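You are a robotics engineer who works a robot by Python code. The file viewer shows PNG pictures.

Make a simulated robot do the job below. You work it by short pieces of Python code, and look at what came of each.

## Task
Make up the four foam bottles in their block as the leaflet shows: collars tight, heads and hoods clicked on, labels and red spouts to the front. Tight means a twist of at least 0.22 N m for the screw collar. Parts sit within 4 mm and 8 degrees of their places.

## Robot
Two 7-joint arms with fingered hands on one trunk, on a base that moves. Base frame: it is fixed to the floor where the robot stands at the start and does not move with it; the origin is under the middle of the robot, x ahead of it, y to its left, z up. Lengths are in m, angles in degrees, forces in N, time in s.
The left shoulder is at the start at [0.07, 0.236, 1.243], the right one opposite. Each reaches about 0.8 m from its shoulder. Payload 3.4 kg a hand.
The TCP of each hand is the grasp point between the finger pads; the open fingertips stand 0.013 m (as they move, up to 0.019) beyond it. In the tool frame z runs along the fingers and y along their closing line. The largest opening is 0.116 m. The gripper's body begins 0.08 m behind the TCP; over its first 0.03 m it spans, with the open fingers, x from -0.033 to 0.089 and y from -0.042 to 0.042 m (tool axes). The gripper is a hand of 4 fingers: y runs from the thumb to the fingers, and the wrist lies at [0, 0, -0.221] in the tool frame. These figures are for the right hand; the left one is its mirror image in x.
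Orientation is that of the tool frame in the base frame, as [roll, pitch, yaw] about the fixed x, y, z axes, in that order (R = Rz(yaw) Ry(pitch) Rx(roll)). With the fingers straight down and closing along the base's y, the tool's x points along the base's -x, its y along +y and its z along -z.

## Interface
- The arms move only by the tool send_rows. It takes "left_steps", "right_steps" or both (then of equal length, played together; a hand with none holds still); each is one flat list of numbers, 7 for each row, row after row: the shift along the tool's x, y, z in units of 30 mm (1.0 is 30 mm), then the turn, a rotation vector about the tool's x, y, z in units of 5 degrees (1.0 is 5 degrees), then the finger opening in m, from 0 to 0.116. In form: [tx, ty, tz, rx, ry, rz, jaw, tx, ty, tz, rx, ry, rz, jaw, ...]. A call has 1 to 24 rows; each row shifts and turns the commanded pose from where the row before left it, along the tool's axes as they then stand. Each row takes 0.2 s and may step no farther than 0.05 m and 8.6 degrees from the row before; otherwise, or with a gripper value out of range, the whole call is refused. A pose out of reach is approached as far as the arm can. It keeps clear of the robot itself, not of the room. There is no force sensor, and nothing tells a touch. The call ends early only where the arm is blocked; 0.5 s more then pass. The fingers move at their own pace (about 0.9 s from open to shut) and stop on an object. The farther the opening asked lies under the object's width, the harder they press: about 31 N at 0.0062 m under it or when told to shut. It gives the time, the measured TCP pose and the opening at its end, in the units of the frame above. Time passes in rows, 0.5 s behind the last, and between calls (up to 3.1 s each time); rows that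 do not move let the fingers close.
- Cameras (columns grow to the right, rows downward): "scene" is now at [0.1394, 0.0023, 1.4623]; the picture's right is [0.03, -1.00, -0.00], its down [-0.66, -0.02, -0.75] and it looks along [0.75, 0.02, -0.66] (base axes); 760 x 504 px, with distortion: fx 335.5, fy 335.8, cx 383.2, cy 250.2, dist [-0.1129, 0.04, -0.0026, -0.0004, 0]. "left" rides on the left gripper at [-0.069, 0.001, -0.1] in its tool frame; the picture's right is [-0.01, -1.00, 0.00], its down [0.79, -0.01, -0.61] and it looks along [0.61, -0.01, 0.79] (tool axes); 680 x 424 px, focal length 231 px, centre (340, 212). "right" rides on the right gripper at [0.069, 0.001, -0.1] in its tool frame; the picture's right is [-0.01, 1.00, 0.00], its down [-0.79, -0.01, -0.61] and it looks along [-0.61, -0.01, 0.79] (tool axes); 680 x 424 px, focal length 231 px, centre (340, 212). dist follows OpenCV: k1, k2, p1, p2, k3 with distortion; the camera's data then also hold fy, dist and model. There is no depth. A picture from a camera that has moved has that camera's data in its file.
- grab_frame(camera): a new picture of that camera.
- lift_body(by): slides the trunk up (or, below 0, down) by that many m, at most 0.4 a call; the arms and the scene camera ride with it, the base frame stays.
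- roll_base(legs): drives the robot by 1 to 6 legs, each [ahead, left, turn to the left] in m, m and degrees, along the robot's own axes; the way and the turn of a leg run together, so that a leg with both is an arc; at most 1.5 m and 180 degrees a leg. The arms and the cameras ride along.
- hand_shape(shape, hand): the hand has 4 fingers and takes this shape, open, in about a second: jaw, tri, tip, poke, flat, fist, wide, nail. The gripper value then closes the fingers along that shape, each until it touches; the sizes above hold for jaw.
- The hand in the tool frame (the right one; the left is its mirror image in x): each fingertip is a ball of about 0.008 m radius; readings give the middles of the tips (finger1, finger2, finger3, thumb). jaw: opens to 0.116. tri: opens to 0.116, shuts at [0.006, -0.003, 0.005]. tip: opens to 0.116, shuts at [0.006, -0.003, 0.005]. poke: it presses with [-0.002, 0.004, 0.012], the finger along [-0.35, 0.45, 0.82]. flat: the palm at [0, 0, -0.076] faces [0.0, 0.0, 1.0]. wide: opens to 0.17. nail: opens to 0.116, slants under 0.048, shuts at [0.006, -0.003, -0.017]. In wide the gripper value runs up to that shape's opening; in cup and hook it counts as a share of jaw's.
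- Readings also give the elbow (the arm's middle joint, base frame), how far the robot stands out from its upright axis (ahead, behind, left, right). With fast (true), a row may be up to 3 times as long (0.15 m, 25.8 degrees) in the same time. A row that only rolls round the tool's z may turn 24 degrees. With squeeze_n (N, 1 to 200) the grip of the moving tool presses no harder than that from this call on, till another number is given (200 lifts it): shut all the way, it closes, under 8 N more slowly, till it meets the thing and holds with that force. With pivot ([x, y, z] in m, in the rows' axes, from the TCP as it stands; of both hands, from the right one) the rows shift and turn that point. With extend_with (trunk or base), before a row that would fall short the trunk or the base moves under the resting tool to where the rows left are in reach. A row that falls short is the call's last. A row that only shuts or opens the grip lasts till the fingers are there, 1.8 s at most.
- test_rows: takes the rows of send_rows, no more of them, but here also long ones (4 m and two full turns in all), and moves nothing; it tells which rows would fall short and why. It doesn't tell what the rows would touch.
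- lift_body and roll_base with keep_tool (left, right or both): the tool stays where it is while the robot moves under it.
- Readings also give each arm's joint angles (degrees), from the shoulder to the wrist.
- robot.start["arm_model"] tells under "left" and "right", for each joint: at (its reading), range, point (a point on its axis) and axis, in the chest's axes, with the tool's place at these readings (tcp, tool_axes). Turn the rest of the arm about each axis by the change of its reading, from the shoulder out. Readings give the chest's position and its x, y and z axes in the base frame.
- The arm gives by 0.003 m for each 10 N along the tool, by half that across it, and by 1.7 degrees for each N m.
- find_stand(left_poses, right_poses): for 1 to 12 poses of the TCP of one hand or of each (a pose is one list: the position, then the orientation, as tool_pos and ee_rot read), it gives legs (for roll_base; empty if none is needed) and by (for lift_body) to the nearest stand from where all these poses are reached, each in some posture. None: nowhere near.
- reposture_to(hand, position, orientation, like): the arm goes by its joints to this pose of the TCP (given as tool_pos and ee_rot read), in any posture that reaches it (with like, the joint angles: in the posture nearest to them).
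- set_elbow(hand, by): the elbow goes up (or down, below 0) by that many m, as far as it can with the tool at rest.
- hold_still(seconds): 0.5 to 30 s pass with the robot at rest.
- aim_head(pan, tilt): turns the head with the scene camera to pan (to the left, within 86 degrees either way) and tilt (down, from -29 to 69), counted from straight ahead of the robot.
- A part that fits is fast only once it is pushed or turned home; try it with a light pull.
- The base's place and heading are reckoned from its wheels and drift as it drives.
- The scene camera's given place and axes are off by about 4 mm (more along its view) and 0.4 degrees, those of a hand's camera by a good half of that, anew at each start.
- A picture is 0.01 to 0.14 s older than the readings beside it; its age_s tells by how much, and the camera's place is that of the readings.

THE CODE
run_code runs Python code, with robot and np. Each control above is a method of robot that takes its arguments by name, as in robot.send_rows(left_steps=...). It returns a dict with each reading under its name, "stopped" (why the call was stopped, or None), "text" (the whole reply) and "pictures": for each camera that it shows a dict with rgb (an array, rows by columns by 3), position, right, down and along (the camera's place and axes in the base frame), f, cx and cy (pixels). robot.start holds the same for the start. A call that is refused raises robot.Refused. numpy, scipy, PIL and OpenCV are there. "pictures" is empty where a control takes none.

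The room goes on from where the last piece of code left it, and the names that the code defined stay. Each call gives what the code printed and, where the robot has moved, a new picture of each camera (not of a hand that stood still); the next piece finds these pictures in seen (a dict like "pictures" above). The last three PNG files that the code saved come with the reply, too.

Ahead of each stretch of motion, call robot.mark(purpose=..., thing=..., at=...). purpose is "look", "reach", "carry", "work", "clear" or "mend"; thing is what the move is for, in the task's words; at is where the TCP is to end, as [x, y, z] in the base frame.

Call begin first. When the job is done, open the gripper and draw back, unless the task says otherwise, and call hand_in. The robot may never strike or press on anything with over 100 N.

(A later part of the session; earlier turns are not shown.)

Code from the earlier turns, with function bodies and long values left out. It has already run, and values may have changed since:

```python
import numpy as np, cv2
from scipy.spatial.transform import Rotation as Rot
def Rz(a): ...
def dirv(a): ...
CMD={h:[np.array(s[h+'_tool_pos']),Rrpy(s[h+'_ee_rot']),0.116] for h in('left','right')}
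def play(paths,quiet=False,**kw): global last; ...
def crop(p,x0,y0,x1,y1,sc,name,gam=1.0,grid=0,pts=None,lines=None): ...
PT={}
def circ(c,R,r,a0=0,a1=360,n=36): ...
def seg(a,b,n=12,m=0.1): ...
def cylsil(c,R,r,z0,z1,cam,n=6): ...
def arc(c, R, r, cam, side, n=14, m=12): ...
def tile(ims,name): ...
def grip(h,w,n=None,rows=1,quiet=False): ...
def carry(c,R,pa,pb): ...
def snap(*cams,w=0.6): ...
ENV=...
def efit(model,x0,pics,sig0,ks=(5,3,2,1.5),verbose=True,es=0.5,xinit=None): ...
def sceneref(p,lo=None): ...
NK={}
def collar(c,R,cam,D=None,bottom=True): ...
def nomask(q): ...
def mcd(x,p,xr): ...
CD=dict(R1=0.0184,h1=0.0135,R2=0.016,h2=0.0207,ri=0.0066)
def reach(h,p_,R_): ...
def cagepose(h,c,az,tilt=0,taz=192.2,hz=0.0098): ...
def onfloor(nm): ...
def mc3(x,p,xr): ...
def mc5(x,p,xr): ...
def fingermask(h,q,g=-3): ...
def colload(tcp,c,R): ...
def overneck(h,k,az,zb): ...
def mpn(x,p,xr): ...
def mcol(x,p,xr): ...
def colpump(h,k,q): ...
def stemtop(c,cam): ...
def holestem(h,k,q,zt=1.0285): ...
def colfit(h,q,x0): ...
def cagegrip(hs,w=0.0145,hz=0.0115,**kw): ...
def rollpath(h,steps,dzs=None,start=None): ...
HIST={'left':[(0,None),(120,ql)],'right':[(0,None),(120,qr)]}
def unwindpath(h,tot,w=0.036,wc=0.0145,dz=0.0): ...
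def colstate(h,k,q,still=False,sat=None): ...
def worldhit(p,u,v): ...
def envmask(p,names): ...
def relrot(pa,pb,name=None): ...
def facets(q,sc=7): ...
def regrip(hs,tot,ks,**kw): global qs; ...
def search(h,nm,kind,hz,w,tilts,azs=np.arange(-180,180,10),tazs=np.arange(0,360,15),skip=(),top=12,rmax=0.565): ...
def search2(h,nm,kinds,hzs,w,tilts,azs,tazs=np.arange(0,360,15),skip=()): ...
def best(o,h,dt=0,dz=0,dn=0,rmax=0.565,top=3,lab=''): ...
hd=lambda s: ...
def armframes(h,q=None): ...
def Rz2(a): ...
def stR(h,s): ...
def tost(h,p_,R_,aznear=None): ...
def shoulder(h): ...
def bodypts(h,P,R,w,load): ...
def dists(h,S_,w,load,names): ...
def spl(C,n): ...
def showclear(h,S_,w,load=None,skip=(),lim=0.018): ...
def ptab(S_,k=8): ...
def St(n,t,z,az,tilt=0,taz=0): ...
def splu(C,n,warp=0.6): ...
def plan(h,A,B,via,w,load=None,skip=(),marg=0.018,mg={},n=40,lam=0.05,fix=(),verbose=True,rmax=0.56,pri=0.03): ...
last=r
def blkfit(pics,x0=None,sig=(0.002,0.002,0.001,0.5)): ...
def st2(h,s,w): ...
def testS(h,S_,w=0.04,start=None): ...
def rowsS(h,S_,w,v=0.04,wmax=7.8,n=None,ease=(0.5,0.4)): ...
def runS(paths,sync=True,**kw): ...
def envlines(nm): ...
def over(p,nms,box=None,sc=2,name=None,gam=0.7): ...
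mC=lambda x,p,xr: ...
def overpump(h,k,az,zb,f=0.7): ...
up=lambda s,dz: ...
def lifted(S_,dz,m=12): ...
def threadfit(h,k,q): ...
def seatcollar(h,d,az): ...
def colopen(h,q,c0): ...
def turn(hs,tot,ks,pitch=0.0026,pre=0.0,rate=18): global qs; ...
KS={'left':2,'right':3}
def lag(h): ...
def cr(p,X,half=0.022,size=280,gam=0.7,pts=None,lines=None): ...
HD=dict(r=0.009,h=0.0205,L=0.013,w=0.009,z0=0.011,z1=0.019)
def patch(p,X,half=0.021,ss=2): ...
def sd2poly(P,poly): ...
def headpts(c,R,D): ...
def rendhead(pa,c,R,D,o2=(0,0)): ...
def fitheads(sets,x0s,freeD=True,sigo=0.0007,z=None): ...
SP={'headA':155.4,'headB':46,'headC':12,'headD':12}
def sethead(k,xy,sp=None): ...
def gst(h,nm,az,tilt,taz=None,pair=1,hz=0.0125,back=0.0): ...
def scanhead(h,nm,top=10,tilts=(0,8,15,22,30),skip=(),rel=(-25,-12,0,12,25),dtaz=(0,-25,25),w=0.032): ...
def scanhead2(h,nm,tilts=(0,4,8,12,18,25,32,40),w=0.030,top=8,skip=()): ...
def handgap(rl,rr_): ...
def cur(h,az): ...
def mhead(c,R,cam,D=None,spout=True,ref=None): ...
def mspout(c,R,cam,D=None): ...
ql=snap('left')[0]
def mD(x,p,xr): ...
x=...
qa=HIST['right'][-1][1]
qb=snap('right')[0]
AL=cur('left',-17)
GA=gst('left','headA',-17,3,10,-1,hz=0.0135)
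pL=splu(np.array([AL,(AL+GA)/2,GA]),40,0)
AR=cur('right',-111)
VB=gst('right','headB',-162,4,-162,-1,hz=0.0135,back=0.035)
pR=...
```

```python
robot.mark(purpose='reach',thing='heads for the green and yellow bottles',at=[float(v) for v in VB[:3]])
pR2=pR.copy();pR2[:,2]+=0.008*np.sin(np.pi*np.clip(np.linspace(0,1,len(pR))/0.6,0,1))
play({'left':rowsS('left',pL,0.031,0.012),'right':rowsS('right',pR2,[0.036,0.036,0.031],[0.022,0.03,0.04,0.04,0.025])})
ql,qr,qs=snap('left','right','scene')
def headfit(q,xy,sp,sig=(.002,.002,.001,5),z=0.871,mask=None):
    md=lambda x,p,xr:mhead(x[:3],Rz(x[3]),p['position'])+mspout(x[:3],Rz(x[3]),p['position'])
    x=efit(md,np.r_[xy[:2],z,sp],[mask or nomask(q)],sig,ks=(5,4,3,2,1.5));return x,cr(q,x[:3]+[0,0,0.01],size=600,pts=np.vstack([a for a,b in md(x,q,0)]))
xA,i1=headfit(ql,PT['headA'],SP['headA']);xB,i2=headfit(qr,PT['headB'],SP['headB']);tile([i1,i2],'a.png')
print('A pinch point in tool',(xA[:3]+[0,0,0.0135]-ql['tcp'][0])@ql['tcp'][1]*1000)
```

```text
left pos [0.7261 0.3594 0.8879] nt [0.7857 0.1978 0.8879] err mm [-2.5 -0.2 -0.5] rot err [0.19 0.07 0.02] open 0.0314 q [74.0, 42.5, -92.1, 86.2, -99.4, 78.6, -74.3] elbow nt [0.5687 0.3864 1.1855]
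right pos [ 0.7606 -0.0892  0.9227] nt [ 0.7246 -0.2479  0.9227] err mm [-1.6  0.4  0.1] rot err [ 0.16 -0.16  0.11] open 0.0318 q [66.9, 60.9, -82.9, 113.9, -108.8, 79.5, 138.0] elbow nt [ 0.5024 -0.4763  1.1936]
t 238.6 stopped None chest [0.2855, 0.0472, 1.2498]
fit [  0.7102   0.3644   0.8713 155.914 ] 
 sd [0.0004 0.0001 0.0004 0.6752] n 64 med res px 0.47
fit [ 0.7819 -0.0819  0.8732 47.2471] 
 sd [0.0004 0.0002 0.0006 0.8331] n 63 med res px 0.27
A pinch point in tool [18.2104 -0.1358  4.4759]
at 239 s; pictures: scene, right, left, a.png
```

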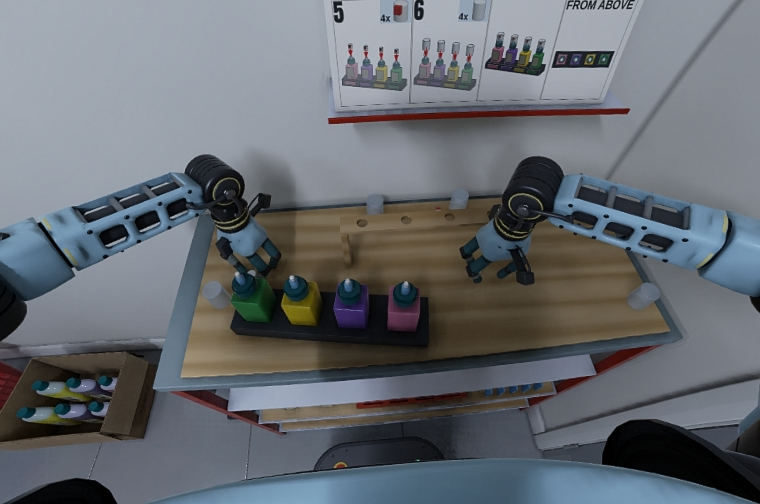

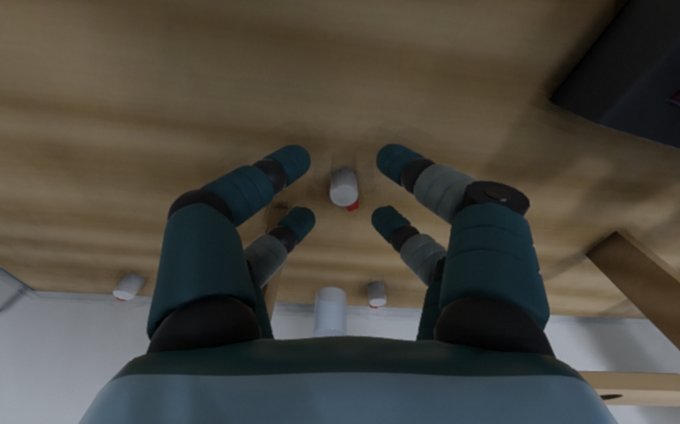

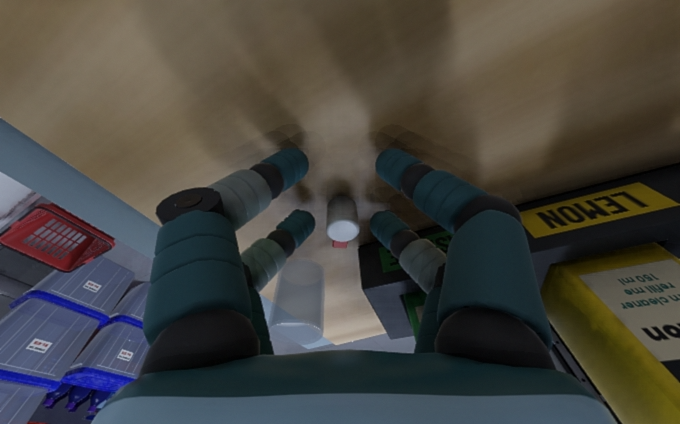

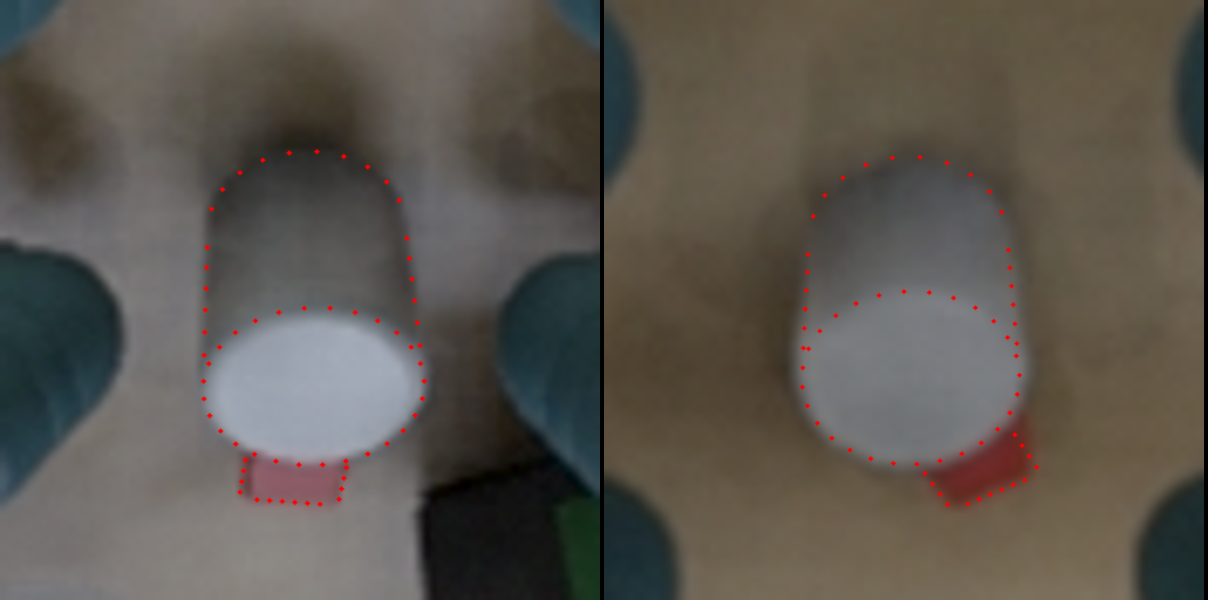

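```python
VB_pic=qr;sethead('headB',[0.783,-0.0817],47)
AR=cur('right',-162);GB=gst('right','headB',-162,4,-162,-1,hz=0.0135);GB[:3]+=CMD['right'][0]-qr['tcp'][0]
pR=splu(np.array([AR,(AR+GB)/2,GB]),40,0);showclear('right',pR,0.031)
play({'right':rowsS('right',pR,0.031,0.012)})
p_,R_,_=CMD['left'];p_=p_+R_@[-0.0004,0,0]
play({'left':[[p_,R_,0.024],[p_,R_,0.008],[p_,R_,0.008]]},squeeze_n=15)
ql,qr=snap('left','right');print(last['left_fingertips'])
def head6(q,c,R,sig=(.001,.001,.001,3,3,4),ks=(4,3,2,1.5),mask=None,verbose=True):
    po=lambda x:(c+x[:3],Rot.from_rotvec(np.radians(x[3:])).as_matrix()@R)
    md=lambda x,p,xr:mhead(*po(x),p['position'])+mspout(*po(x),p['position'])
    x=efit(md,np.zeros(6),[mask or nomask(q)],sig,ks=ks,verbose=False);c2,R2=po(x)
    if verbose: print('head',c2,'tilt',np.round(np.degrees(R2[:2,2]),1),'spout %.1f'%np.degrees(np.arctan2(R2[1,0],R2[0,0])),'in tool',np.round((c2+R2[:,2]*0.0135-q['tcp'][0])@q['tcp'][1]*1000,1))
    return (c2,R2),cr(q,c2+[0,0,0.008],size=600,pts=np.vstack([a for a,b in md(x,q,0)]))
hA,i1=head6(ql,xA[:3],Rz(xA[3]));xB,i2=headfit(qr,PT['headB'],SP['headB'],sig=(.002,.002,.0006,5));tile([i1,i2],'a.png')
print('B pinch point in tool',(xB[:3]+[0,0,0.0135]-qr['tcp'][0])@qr['tcp'][1]*1000)
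```

```text
right clear: table/tip 2@97, headB/tip 6@75, headB/finger 12@97, table/finger 13@97, rack/backbox 13@97 | reach max 0.385
right pos [ 0.765 -0.089  0.889] nt [ 0.7289 -0.2487  0.889 ] err mm [-0.2 -1.2  1.4] rot err [ 0.13 -0.06  0.11] open 0.0318 q [63.7, 58.7, -84.5, 110.1, -112.1, 75.7, 137.5] elbow nt [ 0.5055 -0.4663  1.1777]
t 239.9 stopped None chest [0.2856, 0.0471, 1.2498]
left pos [0.7262 0.3595 0.8882] nt [0.7858 0.1979 0.8882] err mm [-2.8  0.  -0.2] rot err [0.19 0.07 0.02] open 0.0112 q [74.0, 42.5, -92.1, 86.3, -99.3, 78.7, -74.3] elbow nt [0.5682 0.3857 1.1862]
t 241.9 stopped None chest [0.2856, 0.0472, 1.2498]
[[-0.0191, 0.0055, 0.0009], [0.0192, 0.0138, 0.0036], [0.0192, -0.0152, 0.0035], [-0.018, -0.0061, 0.0006]]
head [0.7103 0.364  0.8703] tilt [-4.   1.6] spout 156.0 in tool [19.2 -0.4  5.6]
fit [ 0.782  -0.0821  0.8715 47.0474] 
 sd [0.0003 0.0001 0.0004 0.7105] n 63 med res px 0.21
B pinch point in tool [-17.9728   0.4899   4.426 ]
at 242 s; pictures: scene, right, left, a.png
```

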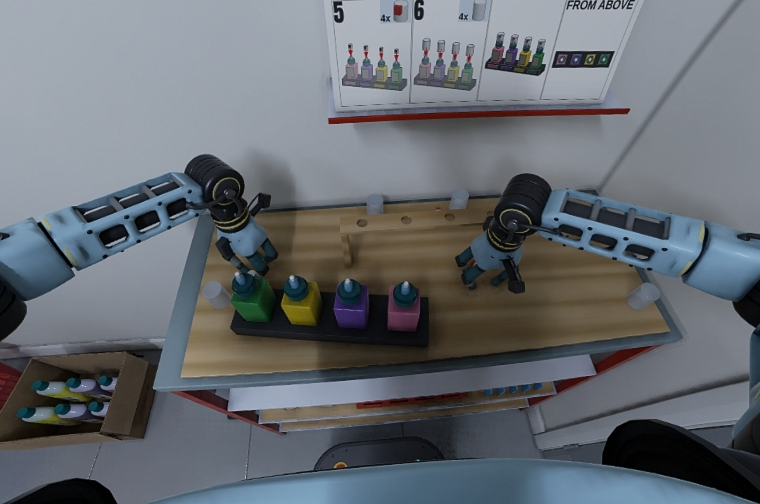

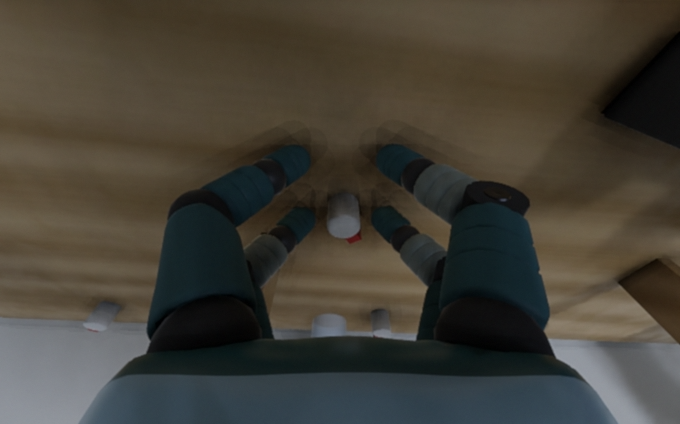

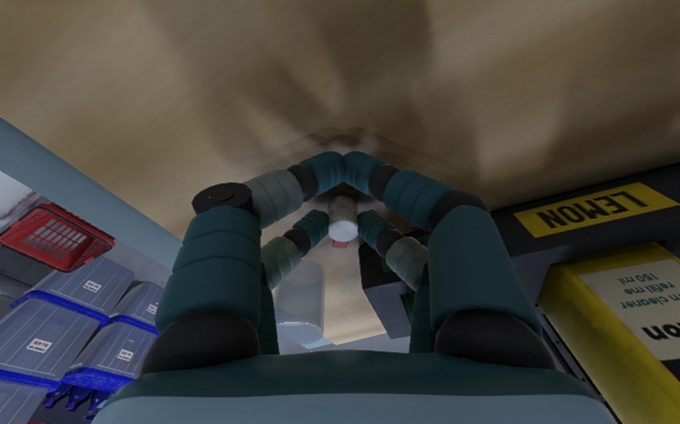

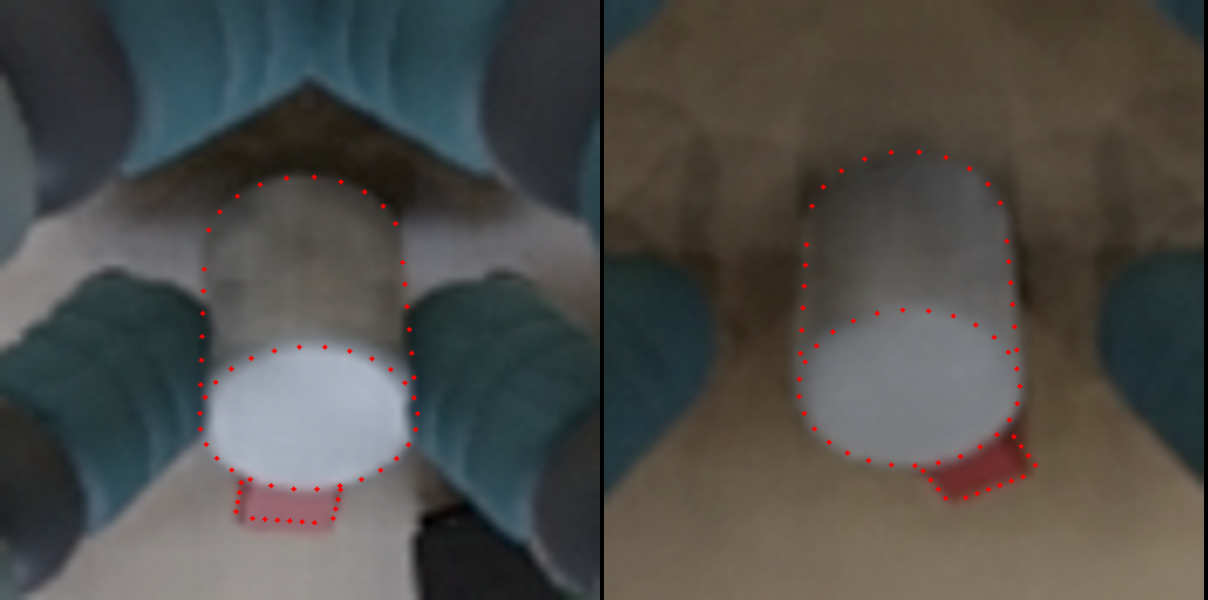

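```python
p_,R_,_=CMD['right'];p_=p_+R_@[0.0007,0.0004,0]
play({'right':[[p_,R_,0.024],[p_,R_,0.008],[p_,R_,0.008]]},squeeze_n=15)
ql,qr,qs=snap('left','right','scene');print(last['right_fingertips'])
hB,i2=head6(qr,xB[:3],Rz(xB[3]),sig=(.001,.001,.0006,2,2,4));hA,i1=head6(ql,xA[:3],Rz(xA[3]),sig=(.001,.001,.0006,2,2,4));tile([i1,i2],'a.png')
inH={'left':(hA,ql),'right':(hB,qr)}
def mstem(x,p,xr=None):
    c=x[:3];return [circ(c,np.eye(3),0.0036,n=12)]+cylsil(c,np.eye(3),0.0037,-0.007,-0.001,p['position'],4)+cylsil(c,np.eye(3),0.006,-0.019,-0.010,p['position'],4)
def mtop(x,p,xr=None):
    c=x[:3];cc_=c-[0,0,0.0225]
    return [arc(c,np.eye(3),0.0037,p['position'],-1,8,0)]+cylsil(c,np.eye(3),0.0037,-0.007,-0.001,p['position'],4)+cylsil(c,np.eye(3),0.006,-0.019,-0.010,p['position'],4)+[arc(cc_,np.eye(3),CD['R2'],p['position'],-1,12,25),arc(cc_-[0,0,CD['h2']],np.eye(3),CD['R1'],p['position'],1,14,10)]
qs2=sceneref(qs);ST={};ims=[]
for k in(1,2,3,4):
    ST[k]=efit(mtop,np.r_[NK[k][:2],1.029],[nomask(qs2)],[.003,.003,.0004],ks=(3,2,1.5));ims.append(cr(qs2,ST[k]-[0,0,0.02],half=0.03,size=340,pts=np.vstack([a for a,b in mtop(ST[k],qs2)])))
tile(ims,'b.png');print(NK)
```

```text
right pos [ 0.7636 -0.0877  0.8862] nt [ 0.7278 -0.2471  0.8862] err mm [-0.9 -0.1 -1.4] rot err [ 0.16 -0.16  0.11] open 0.0112 q [63.7, 58.6, -84.5, 110.3, -112.2, 75.7, 137.6] elbow nt [ 0.5055 -0.4663  1.1777]
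t 243.6 stopped None chest [0.2856, 0.0472, 1.2498]
[[0.0184, 0.0038, 0.0003], [-0.0186, 0.0123, 0.0032], [-0.0198, -0.0153, 0.0037], [0.019, -0.0074, 0.0024]]
head [ 0.7824 -0.0824  0.8716] tilt [0.6 1.6] spout 48.6 in tool [-19.   -0.5   3.9]
head [0.7106 0.3641 0.8708] tilt [-3.4  1.9] spout 156.8 in tool [18.8 -0.1  5.1]
cam corr scene [-0.2 -0.2  2.4] [ 0.02 -0.02 -0.03]
fit [0.6308 0.3126 1.029 ] 
 sd [0.0003 0.0003 0.0004] n 52 med res px 0.32
fit [0.6366 0.2285 1.0289] 
 sd [0.0003 0.0002 0.0004] n 52 med res px 0.27
fit [0.6416 0.1454 1.0289] 
 sd [0.0003 0.0002 0.0004] n 50 med res px 0.26
fit [0.6473 0.0604 1.0289] 
 sd [0.0003 0.0002 0.0004] n 52 med res px 0.22
{1: array([0.6323, 0.3141, 0.9965]), 2: array([0.6378, 0.2301, 0.9965]), 3: array([0.6434, 0.144 , 0.9965]), 4: array([0.6475, 0.0604, 0.9965])}
at 244 s; pictures: scene, right, a.png, b.png
```

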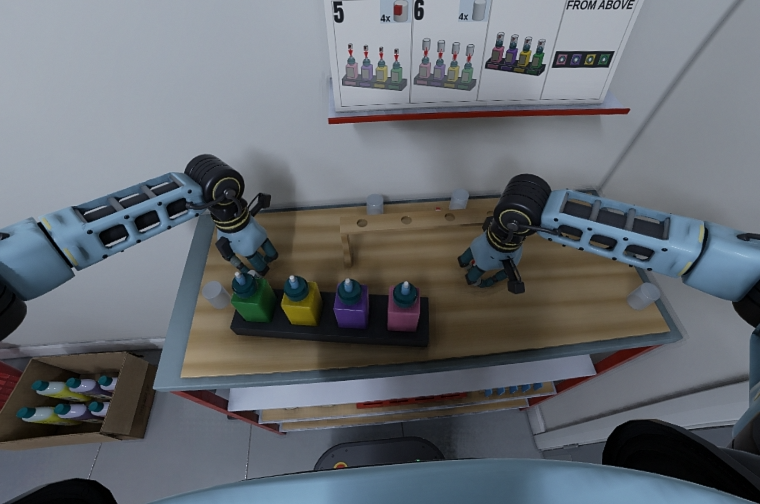

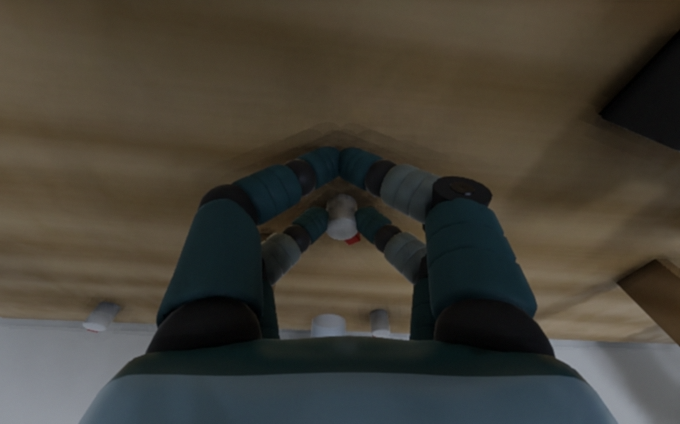

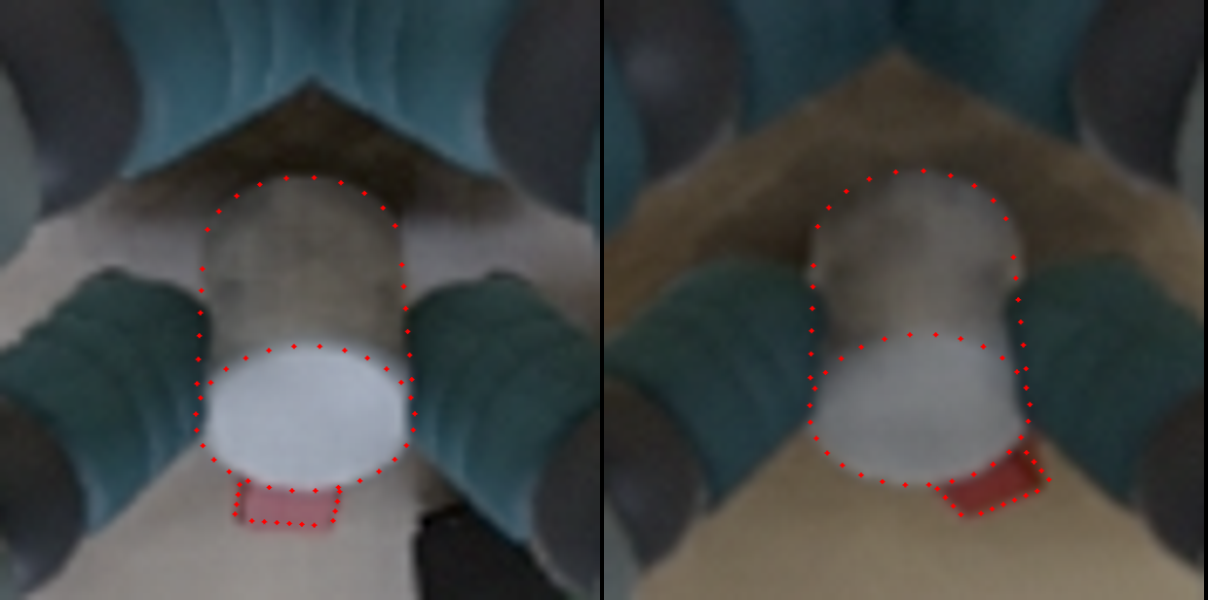

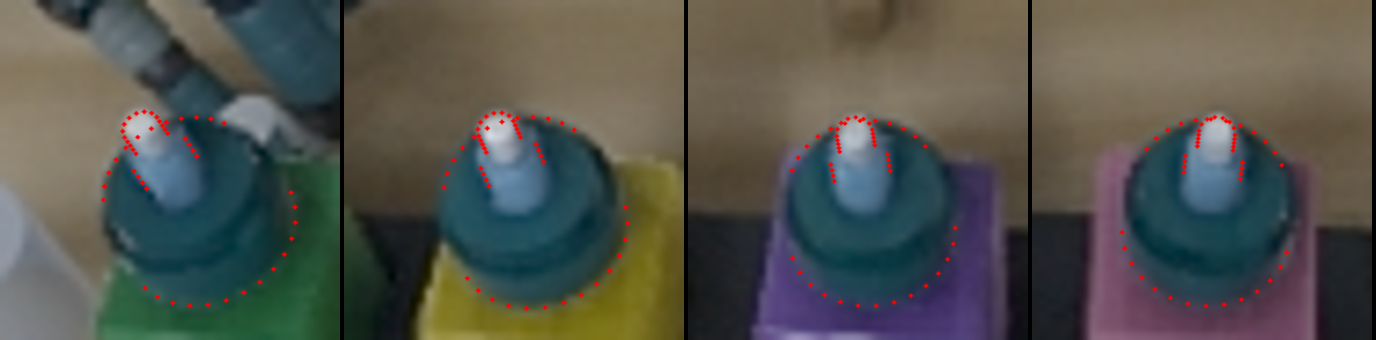

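```python
FRONT=3.8
def intool(h,f=0.5):
    (c,R),q=inH[h];z=R[:,2]*f+np.array([0,0,1.])*(1-f);z/=np.linalg.norm(z);R=Rot.from_rotvec(np.cross(R[:,2],z)).as_matrix()@R
    mid=c+inH[h][0][1][:,2]*0.01;c=mid-R[:,2]*0.01
    return (c-q['tcp'][0])@q['tcp'][1],q['tcp'][1].T@R
def headpose(h,c,sp=FRONT,HT=None):
    ct,Rt=HT or HIN[h];R=Rz(sp)@Rt.T;return np.array(c)-R@ct,R
def headload(h):
    ct,Rt=HIN[h];return np.vstack(headpts(ct,Rt,HD))[::3]
HIN={h:intool(h) for h in inH}
for k in('headA','headB'): ENV.pop(k,None)
AL=cur('left',-17);AR=cur('right',-162)
BL=tost('left',*headpose('left',ST[1]+0.038*dirv(11)+[0,0,0.012]),190);BR=tost('right',*headpose('right',ST[4]+0.038*dirv(-25)+[0,0,0.012]),155);print(BL,BR)
pL=plan('left',AL,BL,[up(AL,0.04),St(0.79,0.20,0.99,20,3,10),St(0.77,0.19,1.06,110),up(BL,0.02)-[0,0,0,15,0,0]],0.014,headload('left'),lam=0.015,pri=0.02,fix=(1,),mg={'table':0.006},marg=0.022);ptab(pL,8)
pR=plan('right',AR,BR,[up(AR,0.04),St(0.69,-0.25,0.98,-140,4,-162),St(0.66,-0.21,1.06,-40),St(0.66,-0.15,1.08,80),up(BR,0.02)-[0,0,0,15,0,0]],0.014,headload('right'),lam=0.015,pri=0.02,fix=(1,),mg={'table':0.006},marg=0.022);ptab(pR,10)
testS('left',pL,0.008);testS('right',pR,0.008)
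rl=rowsS('left',pL,0.008,[0.015,0.03,0.03,0.02],wmax=16);rr_=rowsS('right',pR,0.008,[0.015,0.03,0.03,0.02],wmax=18);print(len(rl),len(rr_));handgap(rl,rr_)
```

```text
[  0.6494   0.3163   1.058  190.0432  -4.374   -1.632 ] [  0.6647   0.0534   1.0568 153.2793  -4.5353   1.4667]
left clear: table/load -1@0, table/tip 3@0, table/finger 13@0, P1/tip 17@99 | reach max 0.467
   nt [0.789 0.197 0.888] az -17 tilt 3.0 taz 10
   nt [0.785 0.196 0.938] az -3 tilt 2.7 taz 10
   nt [0.776 0.193 0.97 ] az 26 tilt 2.0 taz 9
   nt [0.766 0.189 0.998] az 57 tilt 1.1 taz 5
   nt [0.754 0.185 1.025] az 90 tilt 0.2 taz -45
   nt [0.741 0.181 1.047] az 122 tilt 1.0 taz -156
   nt [0.724 0.176 1.063] az 155 tilt 2.5 taz -160
   nt [0.702 0.172 1.058] az 190 tilt 4.7 taz -160
right clear: table/load -0@0, table/tip 2@0, table/finger 12@0, rack/backbox 14@0, P4/tip 15@99 | reach max 0.385
   nt [ 0.729 -0.247  0.888] az -162 tilt 4.0 taz -162
   nt [ 0.708 -0.24   0.937] az -149 tilt 4.9 taz -165
   nt [ 0.681 -0.225  0.965] az -116 tilt 5.5 taz -168
   nt [ 0.671 -0.21   0.988] az -80 tilt 5.1 taz -170
   nt [ 0.667 -0.193  1.009] az -41 tilt 4.3 taz -173
   nt [ 0.665 -0.176  1.026] az -4 tilt 3.8 taz -177
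   nt [ 0.663 -0.157  1.041] az 36 tilt 3.5 taz 177
   nt [ 0.662 -0.138  1.052] az 74 tilt 3.5 taz 172
   nt [ 0.661 -0.115  1.06 ] az 114 tilt 3.9 taz 166
   nt [ 0.661 -0.088  1.057] az 153 tilt 4.8 taz 162
left every row is in reach
left fingertips at the last pose, as now bent (base frame): [[0.63, 0.308, 1.055], [0.669, 0.306, 1.055], [0.664, 0.334, 1.055], [0.629, 0.319, 1.055]]
right every row is in reach
right fingertips at the last pose, as now bent (base frame): [[0.648, 0.065, 1.055], [0.686, 0.055, 1.054], [0.674, 0.03, 1.054], [0.643, 0.055, 1.053]]
16 22
hand gap mm [332 331 330 327 323 328 320 305 297 291 273 254 241 225 217 195 175 161 154 155 154 147]
at 244 s; pictures: scene
```

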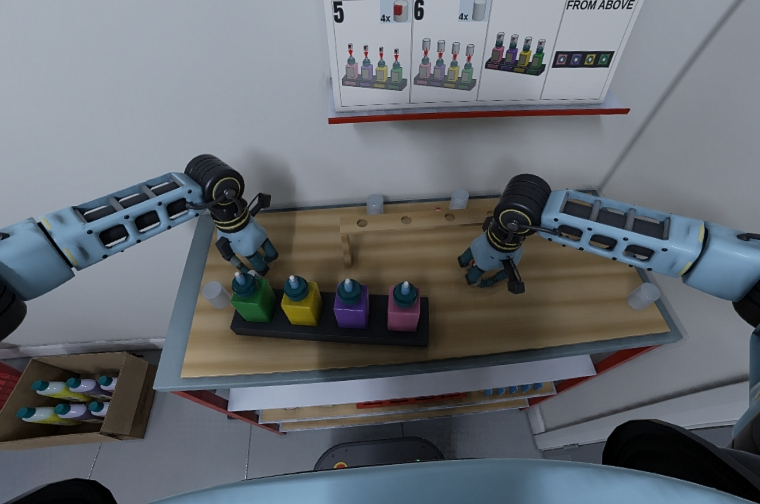

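```python
BL2=tost('left',*headpose('left',ST[1]+0.046*dirv(11)+[0,0,0.011]),190);BR2=tost('right',*headpose('right',ST[4]+0.046*dirv(-27)+[0,0,0.011]),155)
def retarget(S_,B,frac=0.4):
    u=np.clip((np.linspace(0,1,len(S_))-(1-frac))/frac,0,1);u=u*u*(3-2*u);return S_+u[:,None]*(B-S_[-1])
pL=retarget(pL,BL2);pR=retarget(pR,BR2);showclear('left',pL,0.014,headload('left'));showclear('right',pR,0.014,headload('right'))
rr_=rowsS('right',pR,0.008,[0.015,0.03,0.03,0.02],wmax=17);rl=rowsS('left',pL,0.008,[0.015,0.03,0.03,0.02],wmax=16,n=len(rr_));print(len(rl))
robot.mark(purpose='carry',thing='heads for the green and pink bottles',at=[float(v) for v in BR2[:3]])
play({'left':rl,'right':rr_},fast=True)
ql,qr,qs=snap('left','right','scene');ims=[];STH={}
for h,q,k in(('left',ql,1),('right',qr,4)):
    hh,im=head6(q,*carry(*inH[h][0],inH[h][1],q),sig=(.001,.001,.0006,2,2,4));inH[h]=(hh,q);ims.append(im)
tile(ims,'a.png');tile([crop(q,300,85,390,175,7,None,0.7,pts=np.vstack([a for a,b in mstem(ST[k],q)])) for q,k in((ql,1),(qr,4))],'b.png')
```

```text
left clear: table/load -1@0, table/tip 3@0, table/finger 13@0, P1/tip 17@99 | reach max 0.467
right clear: table/load -0@0, table/tip 2@0, table/finger 12@0, rack/backbox 14@0, P4/tip 16@99 | reach max 0.385
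23
left pos [0.6544 0.3181 1.0567] nt [0.7068 0.1726 1.0567] err mm [-2.8  0.3 -0.3] rot err [-0.06  0.08  0.19] open 0.0115 q [84.9, 55.4, -79.0, 120.9, -93.6, 96.0, 152.8] elbow nt [0.5358 0.432  1.2384]
right pos [0.6702 0.048  1.0551] nt [ 0.6652 -0.0947  1.0551] err mm [-1.1 -0.6 -0.7] rot err [0.2  0.02 0.06] open 0.0112 q [89.2, 35.6, -84.0, 121.6, -92.2, 97.0, -145.5] elbow nt [ 0.5942 -0.3879  1.2491]
t 249.5 stopped None chest [0.2868, 0.0487, 1.2499]
head [0.6741 0.3223 1.0404] tilt [-2.6 -2.2] spout 3.0 in tool [17.8 -0.3  4.5]
head [0.6891 0.0385 1.04  ] tilt [-0.6  0.9] spout 16.4 in tool [-20.5  -0.7   4. ]
at 250 s; pictures: scene, right, left, a.png, b.png
```

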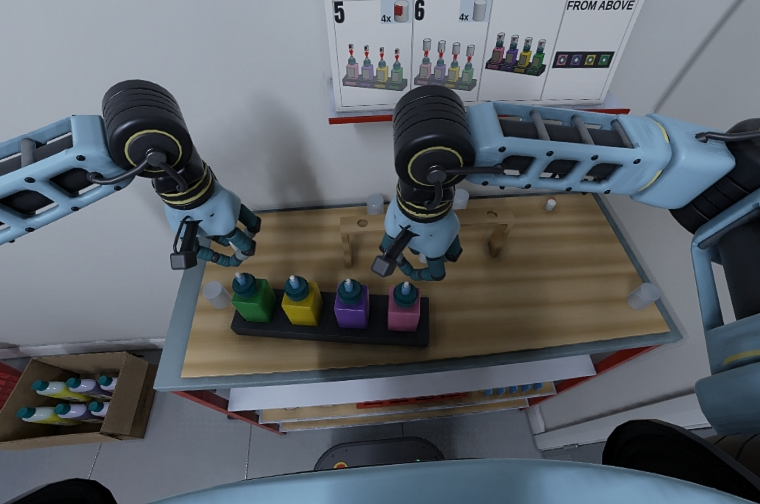

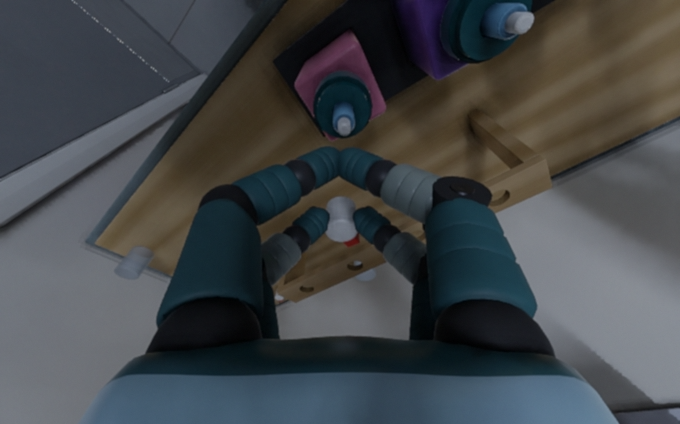

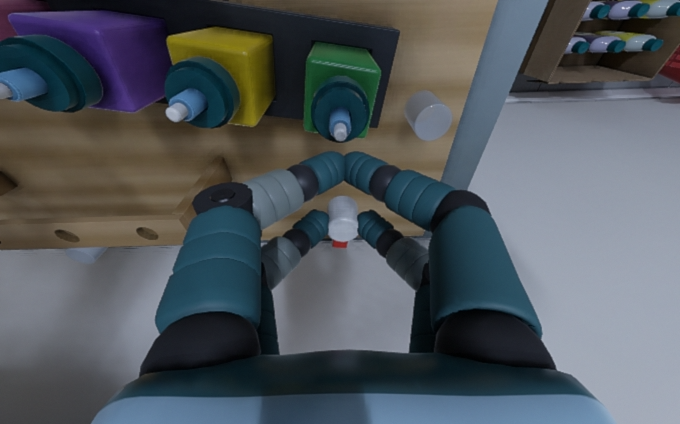

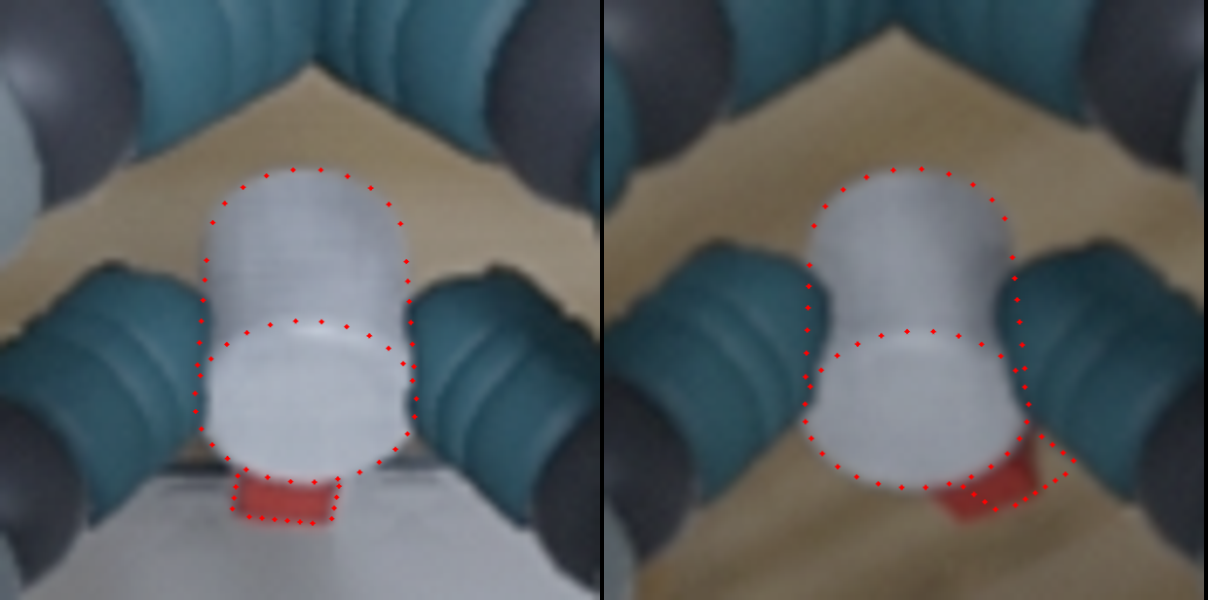

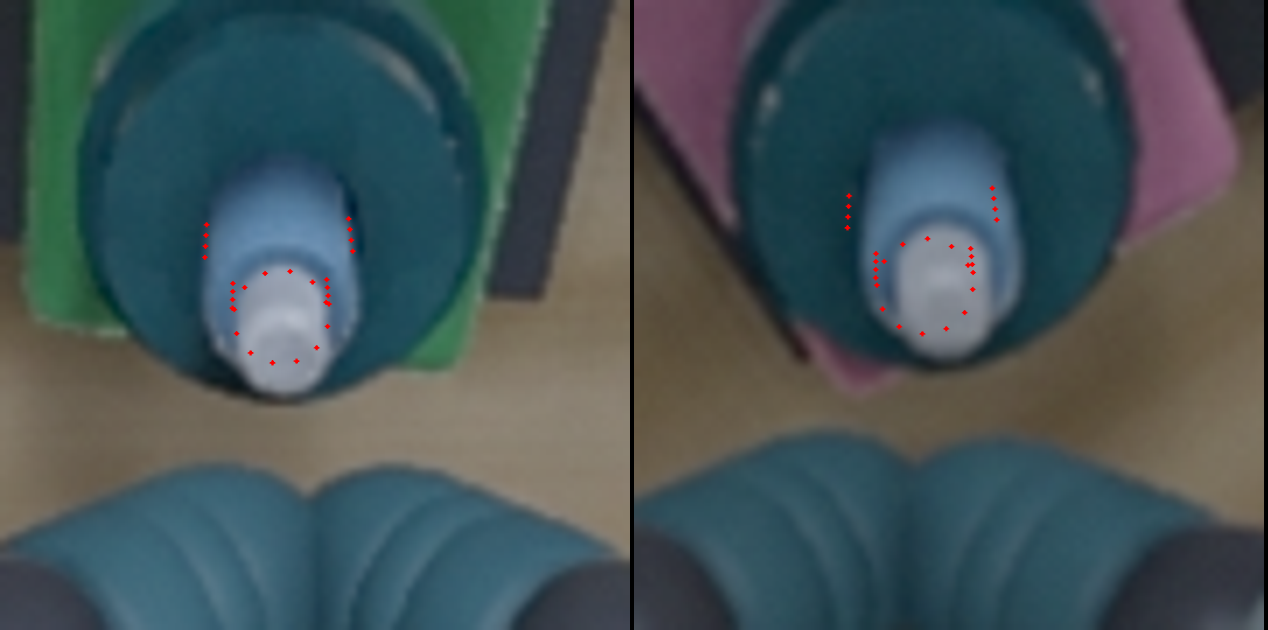

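```python
P1pics=(ql,qr,qs)
def fingermask(q):
    a=cv2.GaussianBlur(q['rgb'].astype(np.float32),(0,0),0.7);m=((a[...,2]-a[...,0])>0.22*(a[...,2]+4))&((a[...,1]-a[...,0])>0.16*(a[...,1]+4));o=dict(q);o['mask']=cv2.dilate(m.astype(np.uint8),np.ones((3,3)))>0;return o
G0={'left':None,'right':None}
def head6(q,c,R,sig=(.001,.001,.001,3,3,4),ks=(3,2,1.5),verbose=True):
    po=lambda x:(c+x[:3],Rot.from_rotvec(np.radians(x[3:])).as_matrix()@R)
    md=lambda x,p,xr:mhead(*po(x),p['position'])+mspout(*po(x),p['position'])
    x=efit(md,np.zeros(6),[fingermask(q)],sig,ks=ks,verbose=False);c2,R2=po(x)
    if verbose: print('head',c2,'tilt',np.round(np.degrees(R2[:2,2]),1),'spout %.1f'%np.degrees(np.arctan2(R2[1,0],R2[0,0])),'in tool',np.round((c2+R2[:,2]*0.0135-q['tcp'][0])@q['tcp'][1]*1000,1))
    return (c2,R2),cr(q,c2+[0,0,0.008],size=600,pts=np.vstack([a for a,b in md(x,q,0)]))
ims=[]
for h,q in(('left',ql),('right',qr)):
    ct,Rt=HIN[h];c,R=q['tcp'][0]+q['tcp'][1]@ct,q['tcp'][1]@Rt
    hh,im=head6(q,c,R,sig=(.0007,.0007,.0005,2.5,2.5,3));inH[h]=(hh,q);ims.append(im)
tile(ims,'a.png')
def mtip(x,p,xr=None):
    c=x[:3];R=Rot.from_rotvec(np.radians([x[3],x[4],0])).as_matrix();z=R[:,2];cam=p['position']
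    return [arc(c-z*0.0007,R,0.0035,cam,-1,10,-15),arc(c-z*0.0085,R,0.0035,cam,1,6,30)]+cylsil(c,R,0.0035,-0.007,-0.002,cam,4)+cylsil(c,R,0.006,-0.019,-0.010,cam,5)
ims=[]
for h,q,k in(('left',ql,1),('right',qr,4)):
    x=efit(mtip,np.r_[ST[k][:2]+([0.002,0] if k==1 else[0.002,0.0005]),1.029,0,0],[nomask(q)],[.003,.003,.0003,1,1],ks=(5,4,3,2,1.5));STH[h]=x
    xc=efit(lambda x,p,xr:[circ(x,np.eye(3),CD['R2'],n=36),circ(x-[0,0,CD['h2']-CD['h1']],np.eye(3),CD['R1'],n=36)],np.r_[x[:2],1.0065],[nomask(q)],[.002,.002,.002],ks=(4,3,2,1.5))
    ims.append(crop(q,315,95,370,150,12,None,0.7,pts=np.vstack([a for a,b in mtip(x,q)])))
tile(ims,'b.png')
```

```text
head [0.6741 0.3224 1.0404] tilt [-2.9 -2.1] spout 2.8 in tool [17.8 -0.3  4.5]
head [0.6889 0.0387 1.0401] tilt [-1.  -0.1] spout 3.7 in tool [-20.3  -0.8   3.9]
fit [ 0.6335  0.3133  1.029  -0.0729  0.1857] 
 sd [0.0002 0.0001 0.0003 0.5329 0.8831] n 39 med res px 0.13
fit [0.6323 0.3134 1.0072] 
 sd [0.0001 0.0001 0.0004] n 66 med res px 0.35
fit [0.6498 0.0608 1.0291 0.1782 0.3306] 
 sd [0.0002 0.0001 0.0003 0.6079 0.8518] n 39 med res px 0.07
fit [0.6492 0.0609 1.0064] 
 sd [0.0001 0.0001 0.0004] n 62 med res px 0.25
at 250 s; pictures: a.png, b.png
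```

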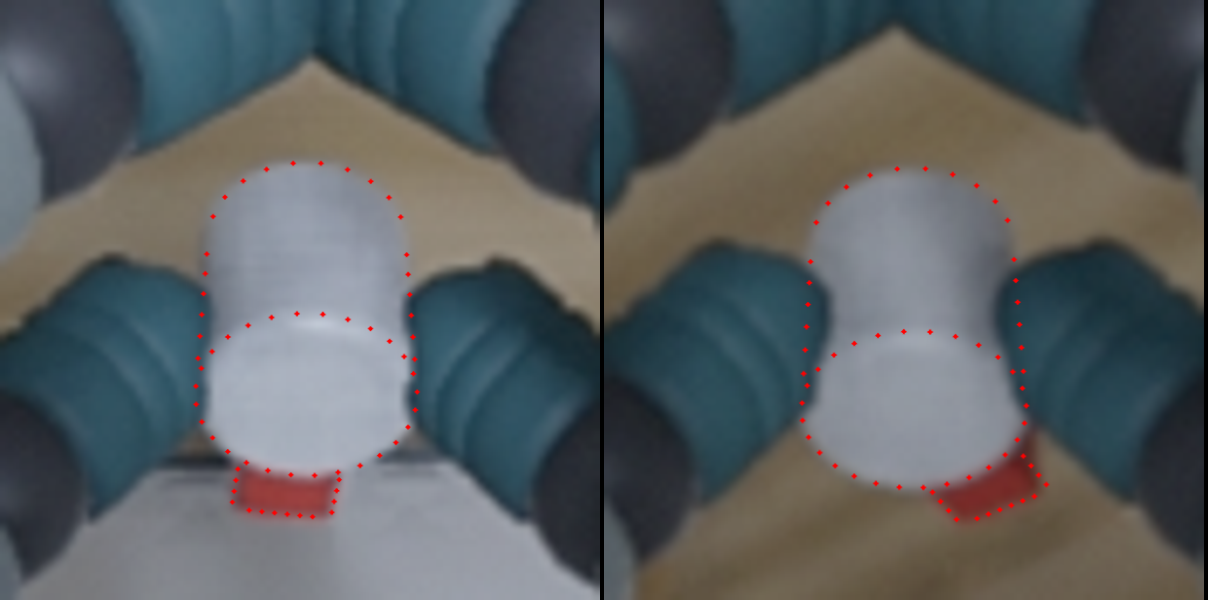

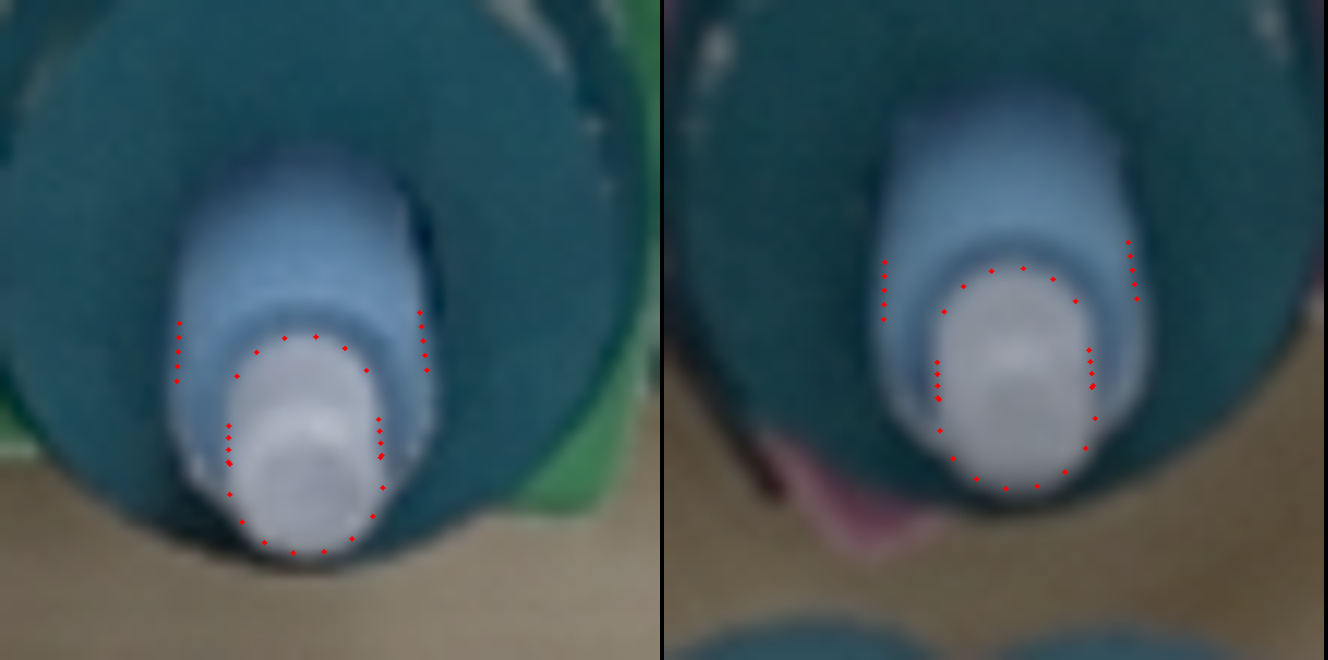

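```python
def headsil(q,c,R,sig=(.001,.001,.0004,1.0,1.0,3),verbose=True):
    po=lambda x:(c+x[:3],Rot.from_rotvec(np.radians(x[3:])).as_matrix()@R)
    def md(x,p,xr):
        c_,R_=po(x);cam=p['position'];return [arc(c_+R_[:,2]*HD['h'],R_,HD['r']-0.0002,cam,-1,14,5),arc(c_,R_,HD['r'],cam,1,14,5)]+mspout(c_,R_,cam)
    x=efit(md,np.zeros(6),[fingermask(q)],sig,ks=(3,2,1.5),verbose=False);c2,R2=po(x)
    if verbose: print('head',c2,'tilt',np.round(np.degrees(R2[:2,2]),1),'spout %.1f'%np.degrees(np.arctan2(R2[1,0],R2[0,0])),'bottom in tool',np.round((c2-q['tcp'][0])@q['tcp'][1]*1000,1))
    return (c2,R2),cr(q,c2+[0,0,0.004],size=600,pts=np.vstack([a for a,b in md(x,q,0)]))
P_={}
for h,q in(('left',ql),('right',qr)):
    ct,Rt=HIN[h];c,R=q['tcp'][0]+q['tcp'][1]@ct,q['tcp'][1]@Rt;print(h,'prior',np.round(ct*1000,1))
    hh,im=headsil(q,c,R);inH[h]=(hh,q)
    d=STH[h][:3]+[0,0,0.003]-hh[0];A=cur(h,190 if h=='left' else 155);B=A+np.r_[d,0,0,0];print('   move',np.round(d*1000,1))
    S_=splu(np.array([A,A+np.r_[d[:2]*0.5,0.001,0,0,0],B+np.r_[0,0,0.006,0,0,0],B]),40,0);P_[h]=(S_,0.008,[0.016,0.016,0.006]);showclear(h,S_,0.014,headload(h),lim=0.012)
runS(P_)
ql,qr,qs=snap('left','right','scene');ims=[]
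for h,q in(('left',ql),('right',qr)):
    hh,im=headsil(q,*carry(*inH[h][0],inH[h][1],q));inH[h]=(hh,q);print('   stem',STH[h][:3])
    ims.append(crop(q,305,165,380,255,9,None,0.6,pts=np.vstack([a for a,b in mtip(STH[h],q)]+[circ(STH[h][:3]-[0,0,0.0225],np.eye(3),CD['R2'],n=36)[0]])))
tile(ims,'a.png');tile([crop(q,305,165,380,255,9,None,0.6) for q in(ql,qr)],'b.png');tile([cr(qs,STH[h][:3],half=0.035,size=600) for h in('left','right')],'c.png')
```

```text
left prior [17.6  0.1 18.5]
head [0.674  0.3222 1.0404] tilt [-0.5 -0.9] spout 2.5 bottom in tool [17.3 -0.3 18.1]
   move [-40.4  -8.9  -8.3]
left clear: P1/load 3@97, P1/tip 11@97 | reach max 0.341
right prior [-17.9  -0.7  17.4]
head [0.6889 0.0386 1.0401] tilt [ 0.3 -0.2] spout 3.5 bottom in tool [-19.5  -1.   17.4]
   move [-39.1  22.2  -8. ]
right clear: P4/load 4@97, P4/tip 9@97 | reach max 0.337
left pos [0.6151 0.3104 1.048 ] nt [0.6668 0.1734 1.048 ] err mm [-1.7  1.5 -0.7] rot err [-0.04 -0.02  0.19] open 0.0115 q [85.5, 59.7, -79.0, 130.5, -91.8, 95.9, 158.2] elbow nt [0.5158 0.4441 1.233 ]
right pos [0.6302 0.0695 1.0473] nt [ 0.6307 -0.0652  1.0473] err mm [-1.9 -1.3 -0.5] rot err [0.2  0.02 0.06] open 0.0112 q [89.5, 29.5, -84.0, 124.3, -91.2, 97.7, -136.6] elbow nt [ 0.6083 -0.359   1.2401]
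t 251.1 stopped None chest [0.2857, 0.0473, 1.2395]
head [0.6341 0.313  1.0322] tilt [-1.1 -0.9] spout 2.5 bottom in tool [17.2 -0.3 17.8]
   stem [0.6335 0.3133 1.029 ]
head [0.6494 0.0605 1.032 ] tilt [ 0.3 -0.6] spout 3.0 bottom in tool [-19.5  -0.8  17.4]
   stem [0.6498 0.0608 1.0291]
at 251 s; pictures: scene, right, left, a.png, b.png, c.png
```

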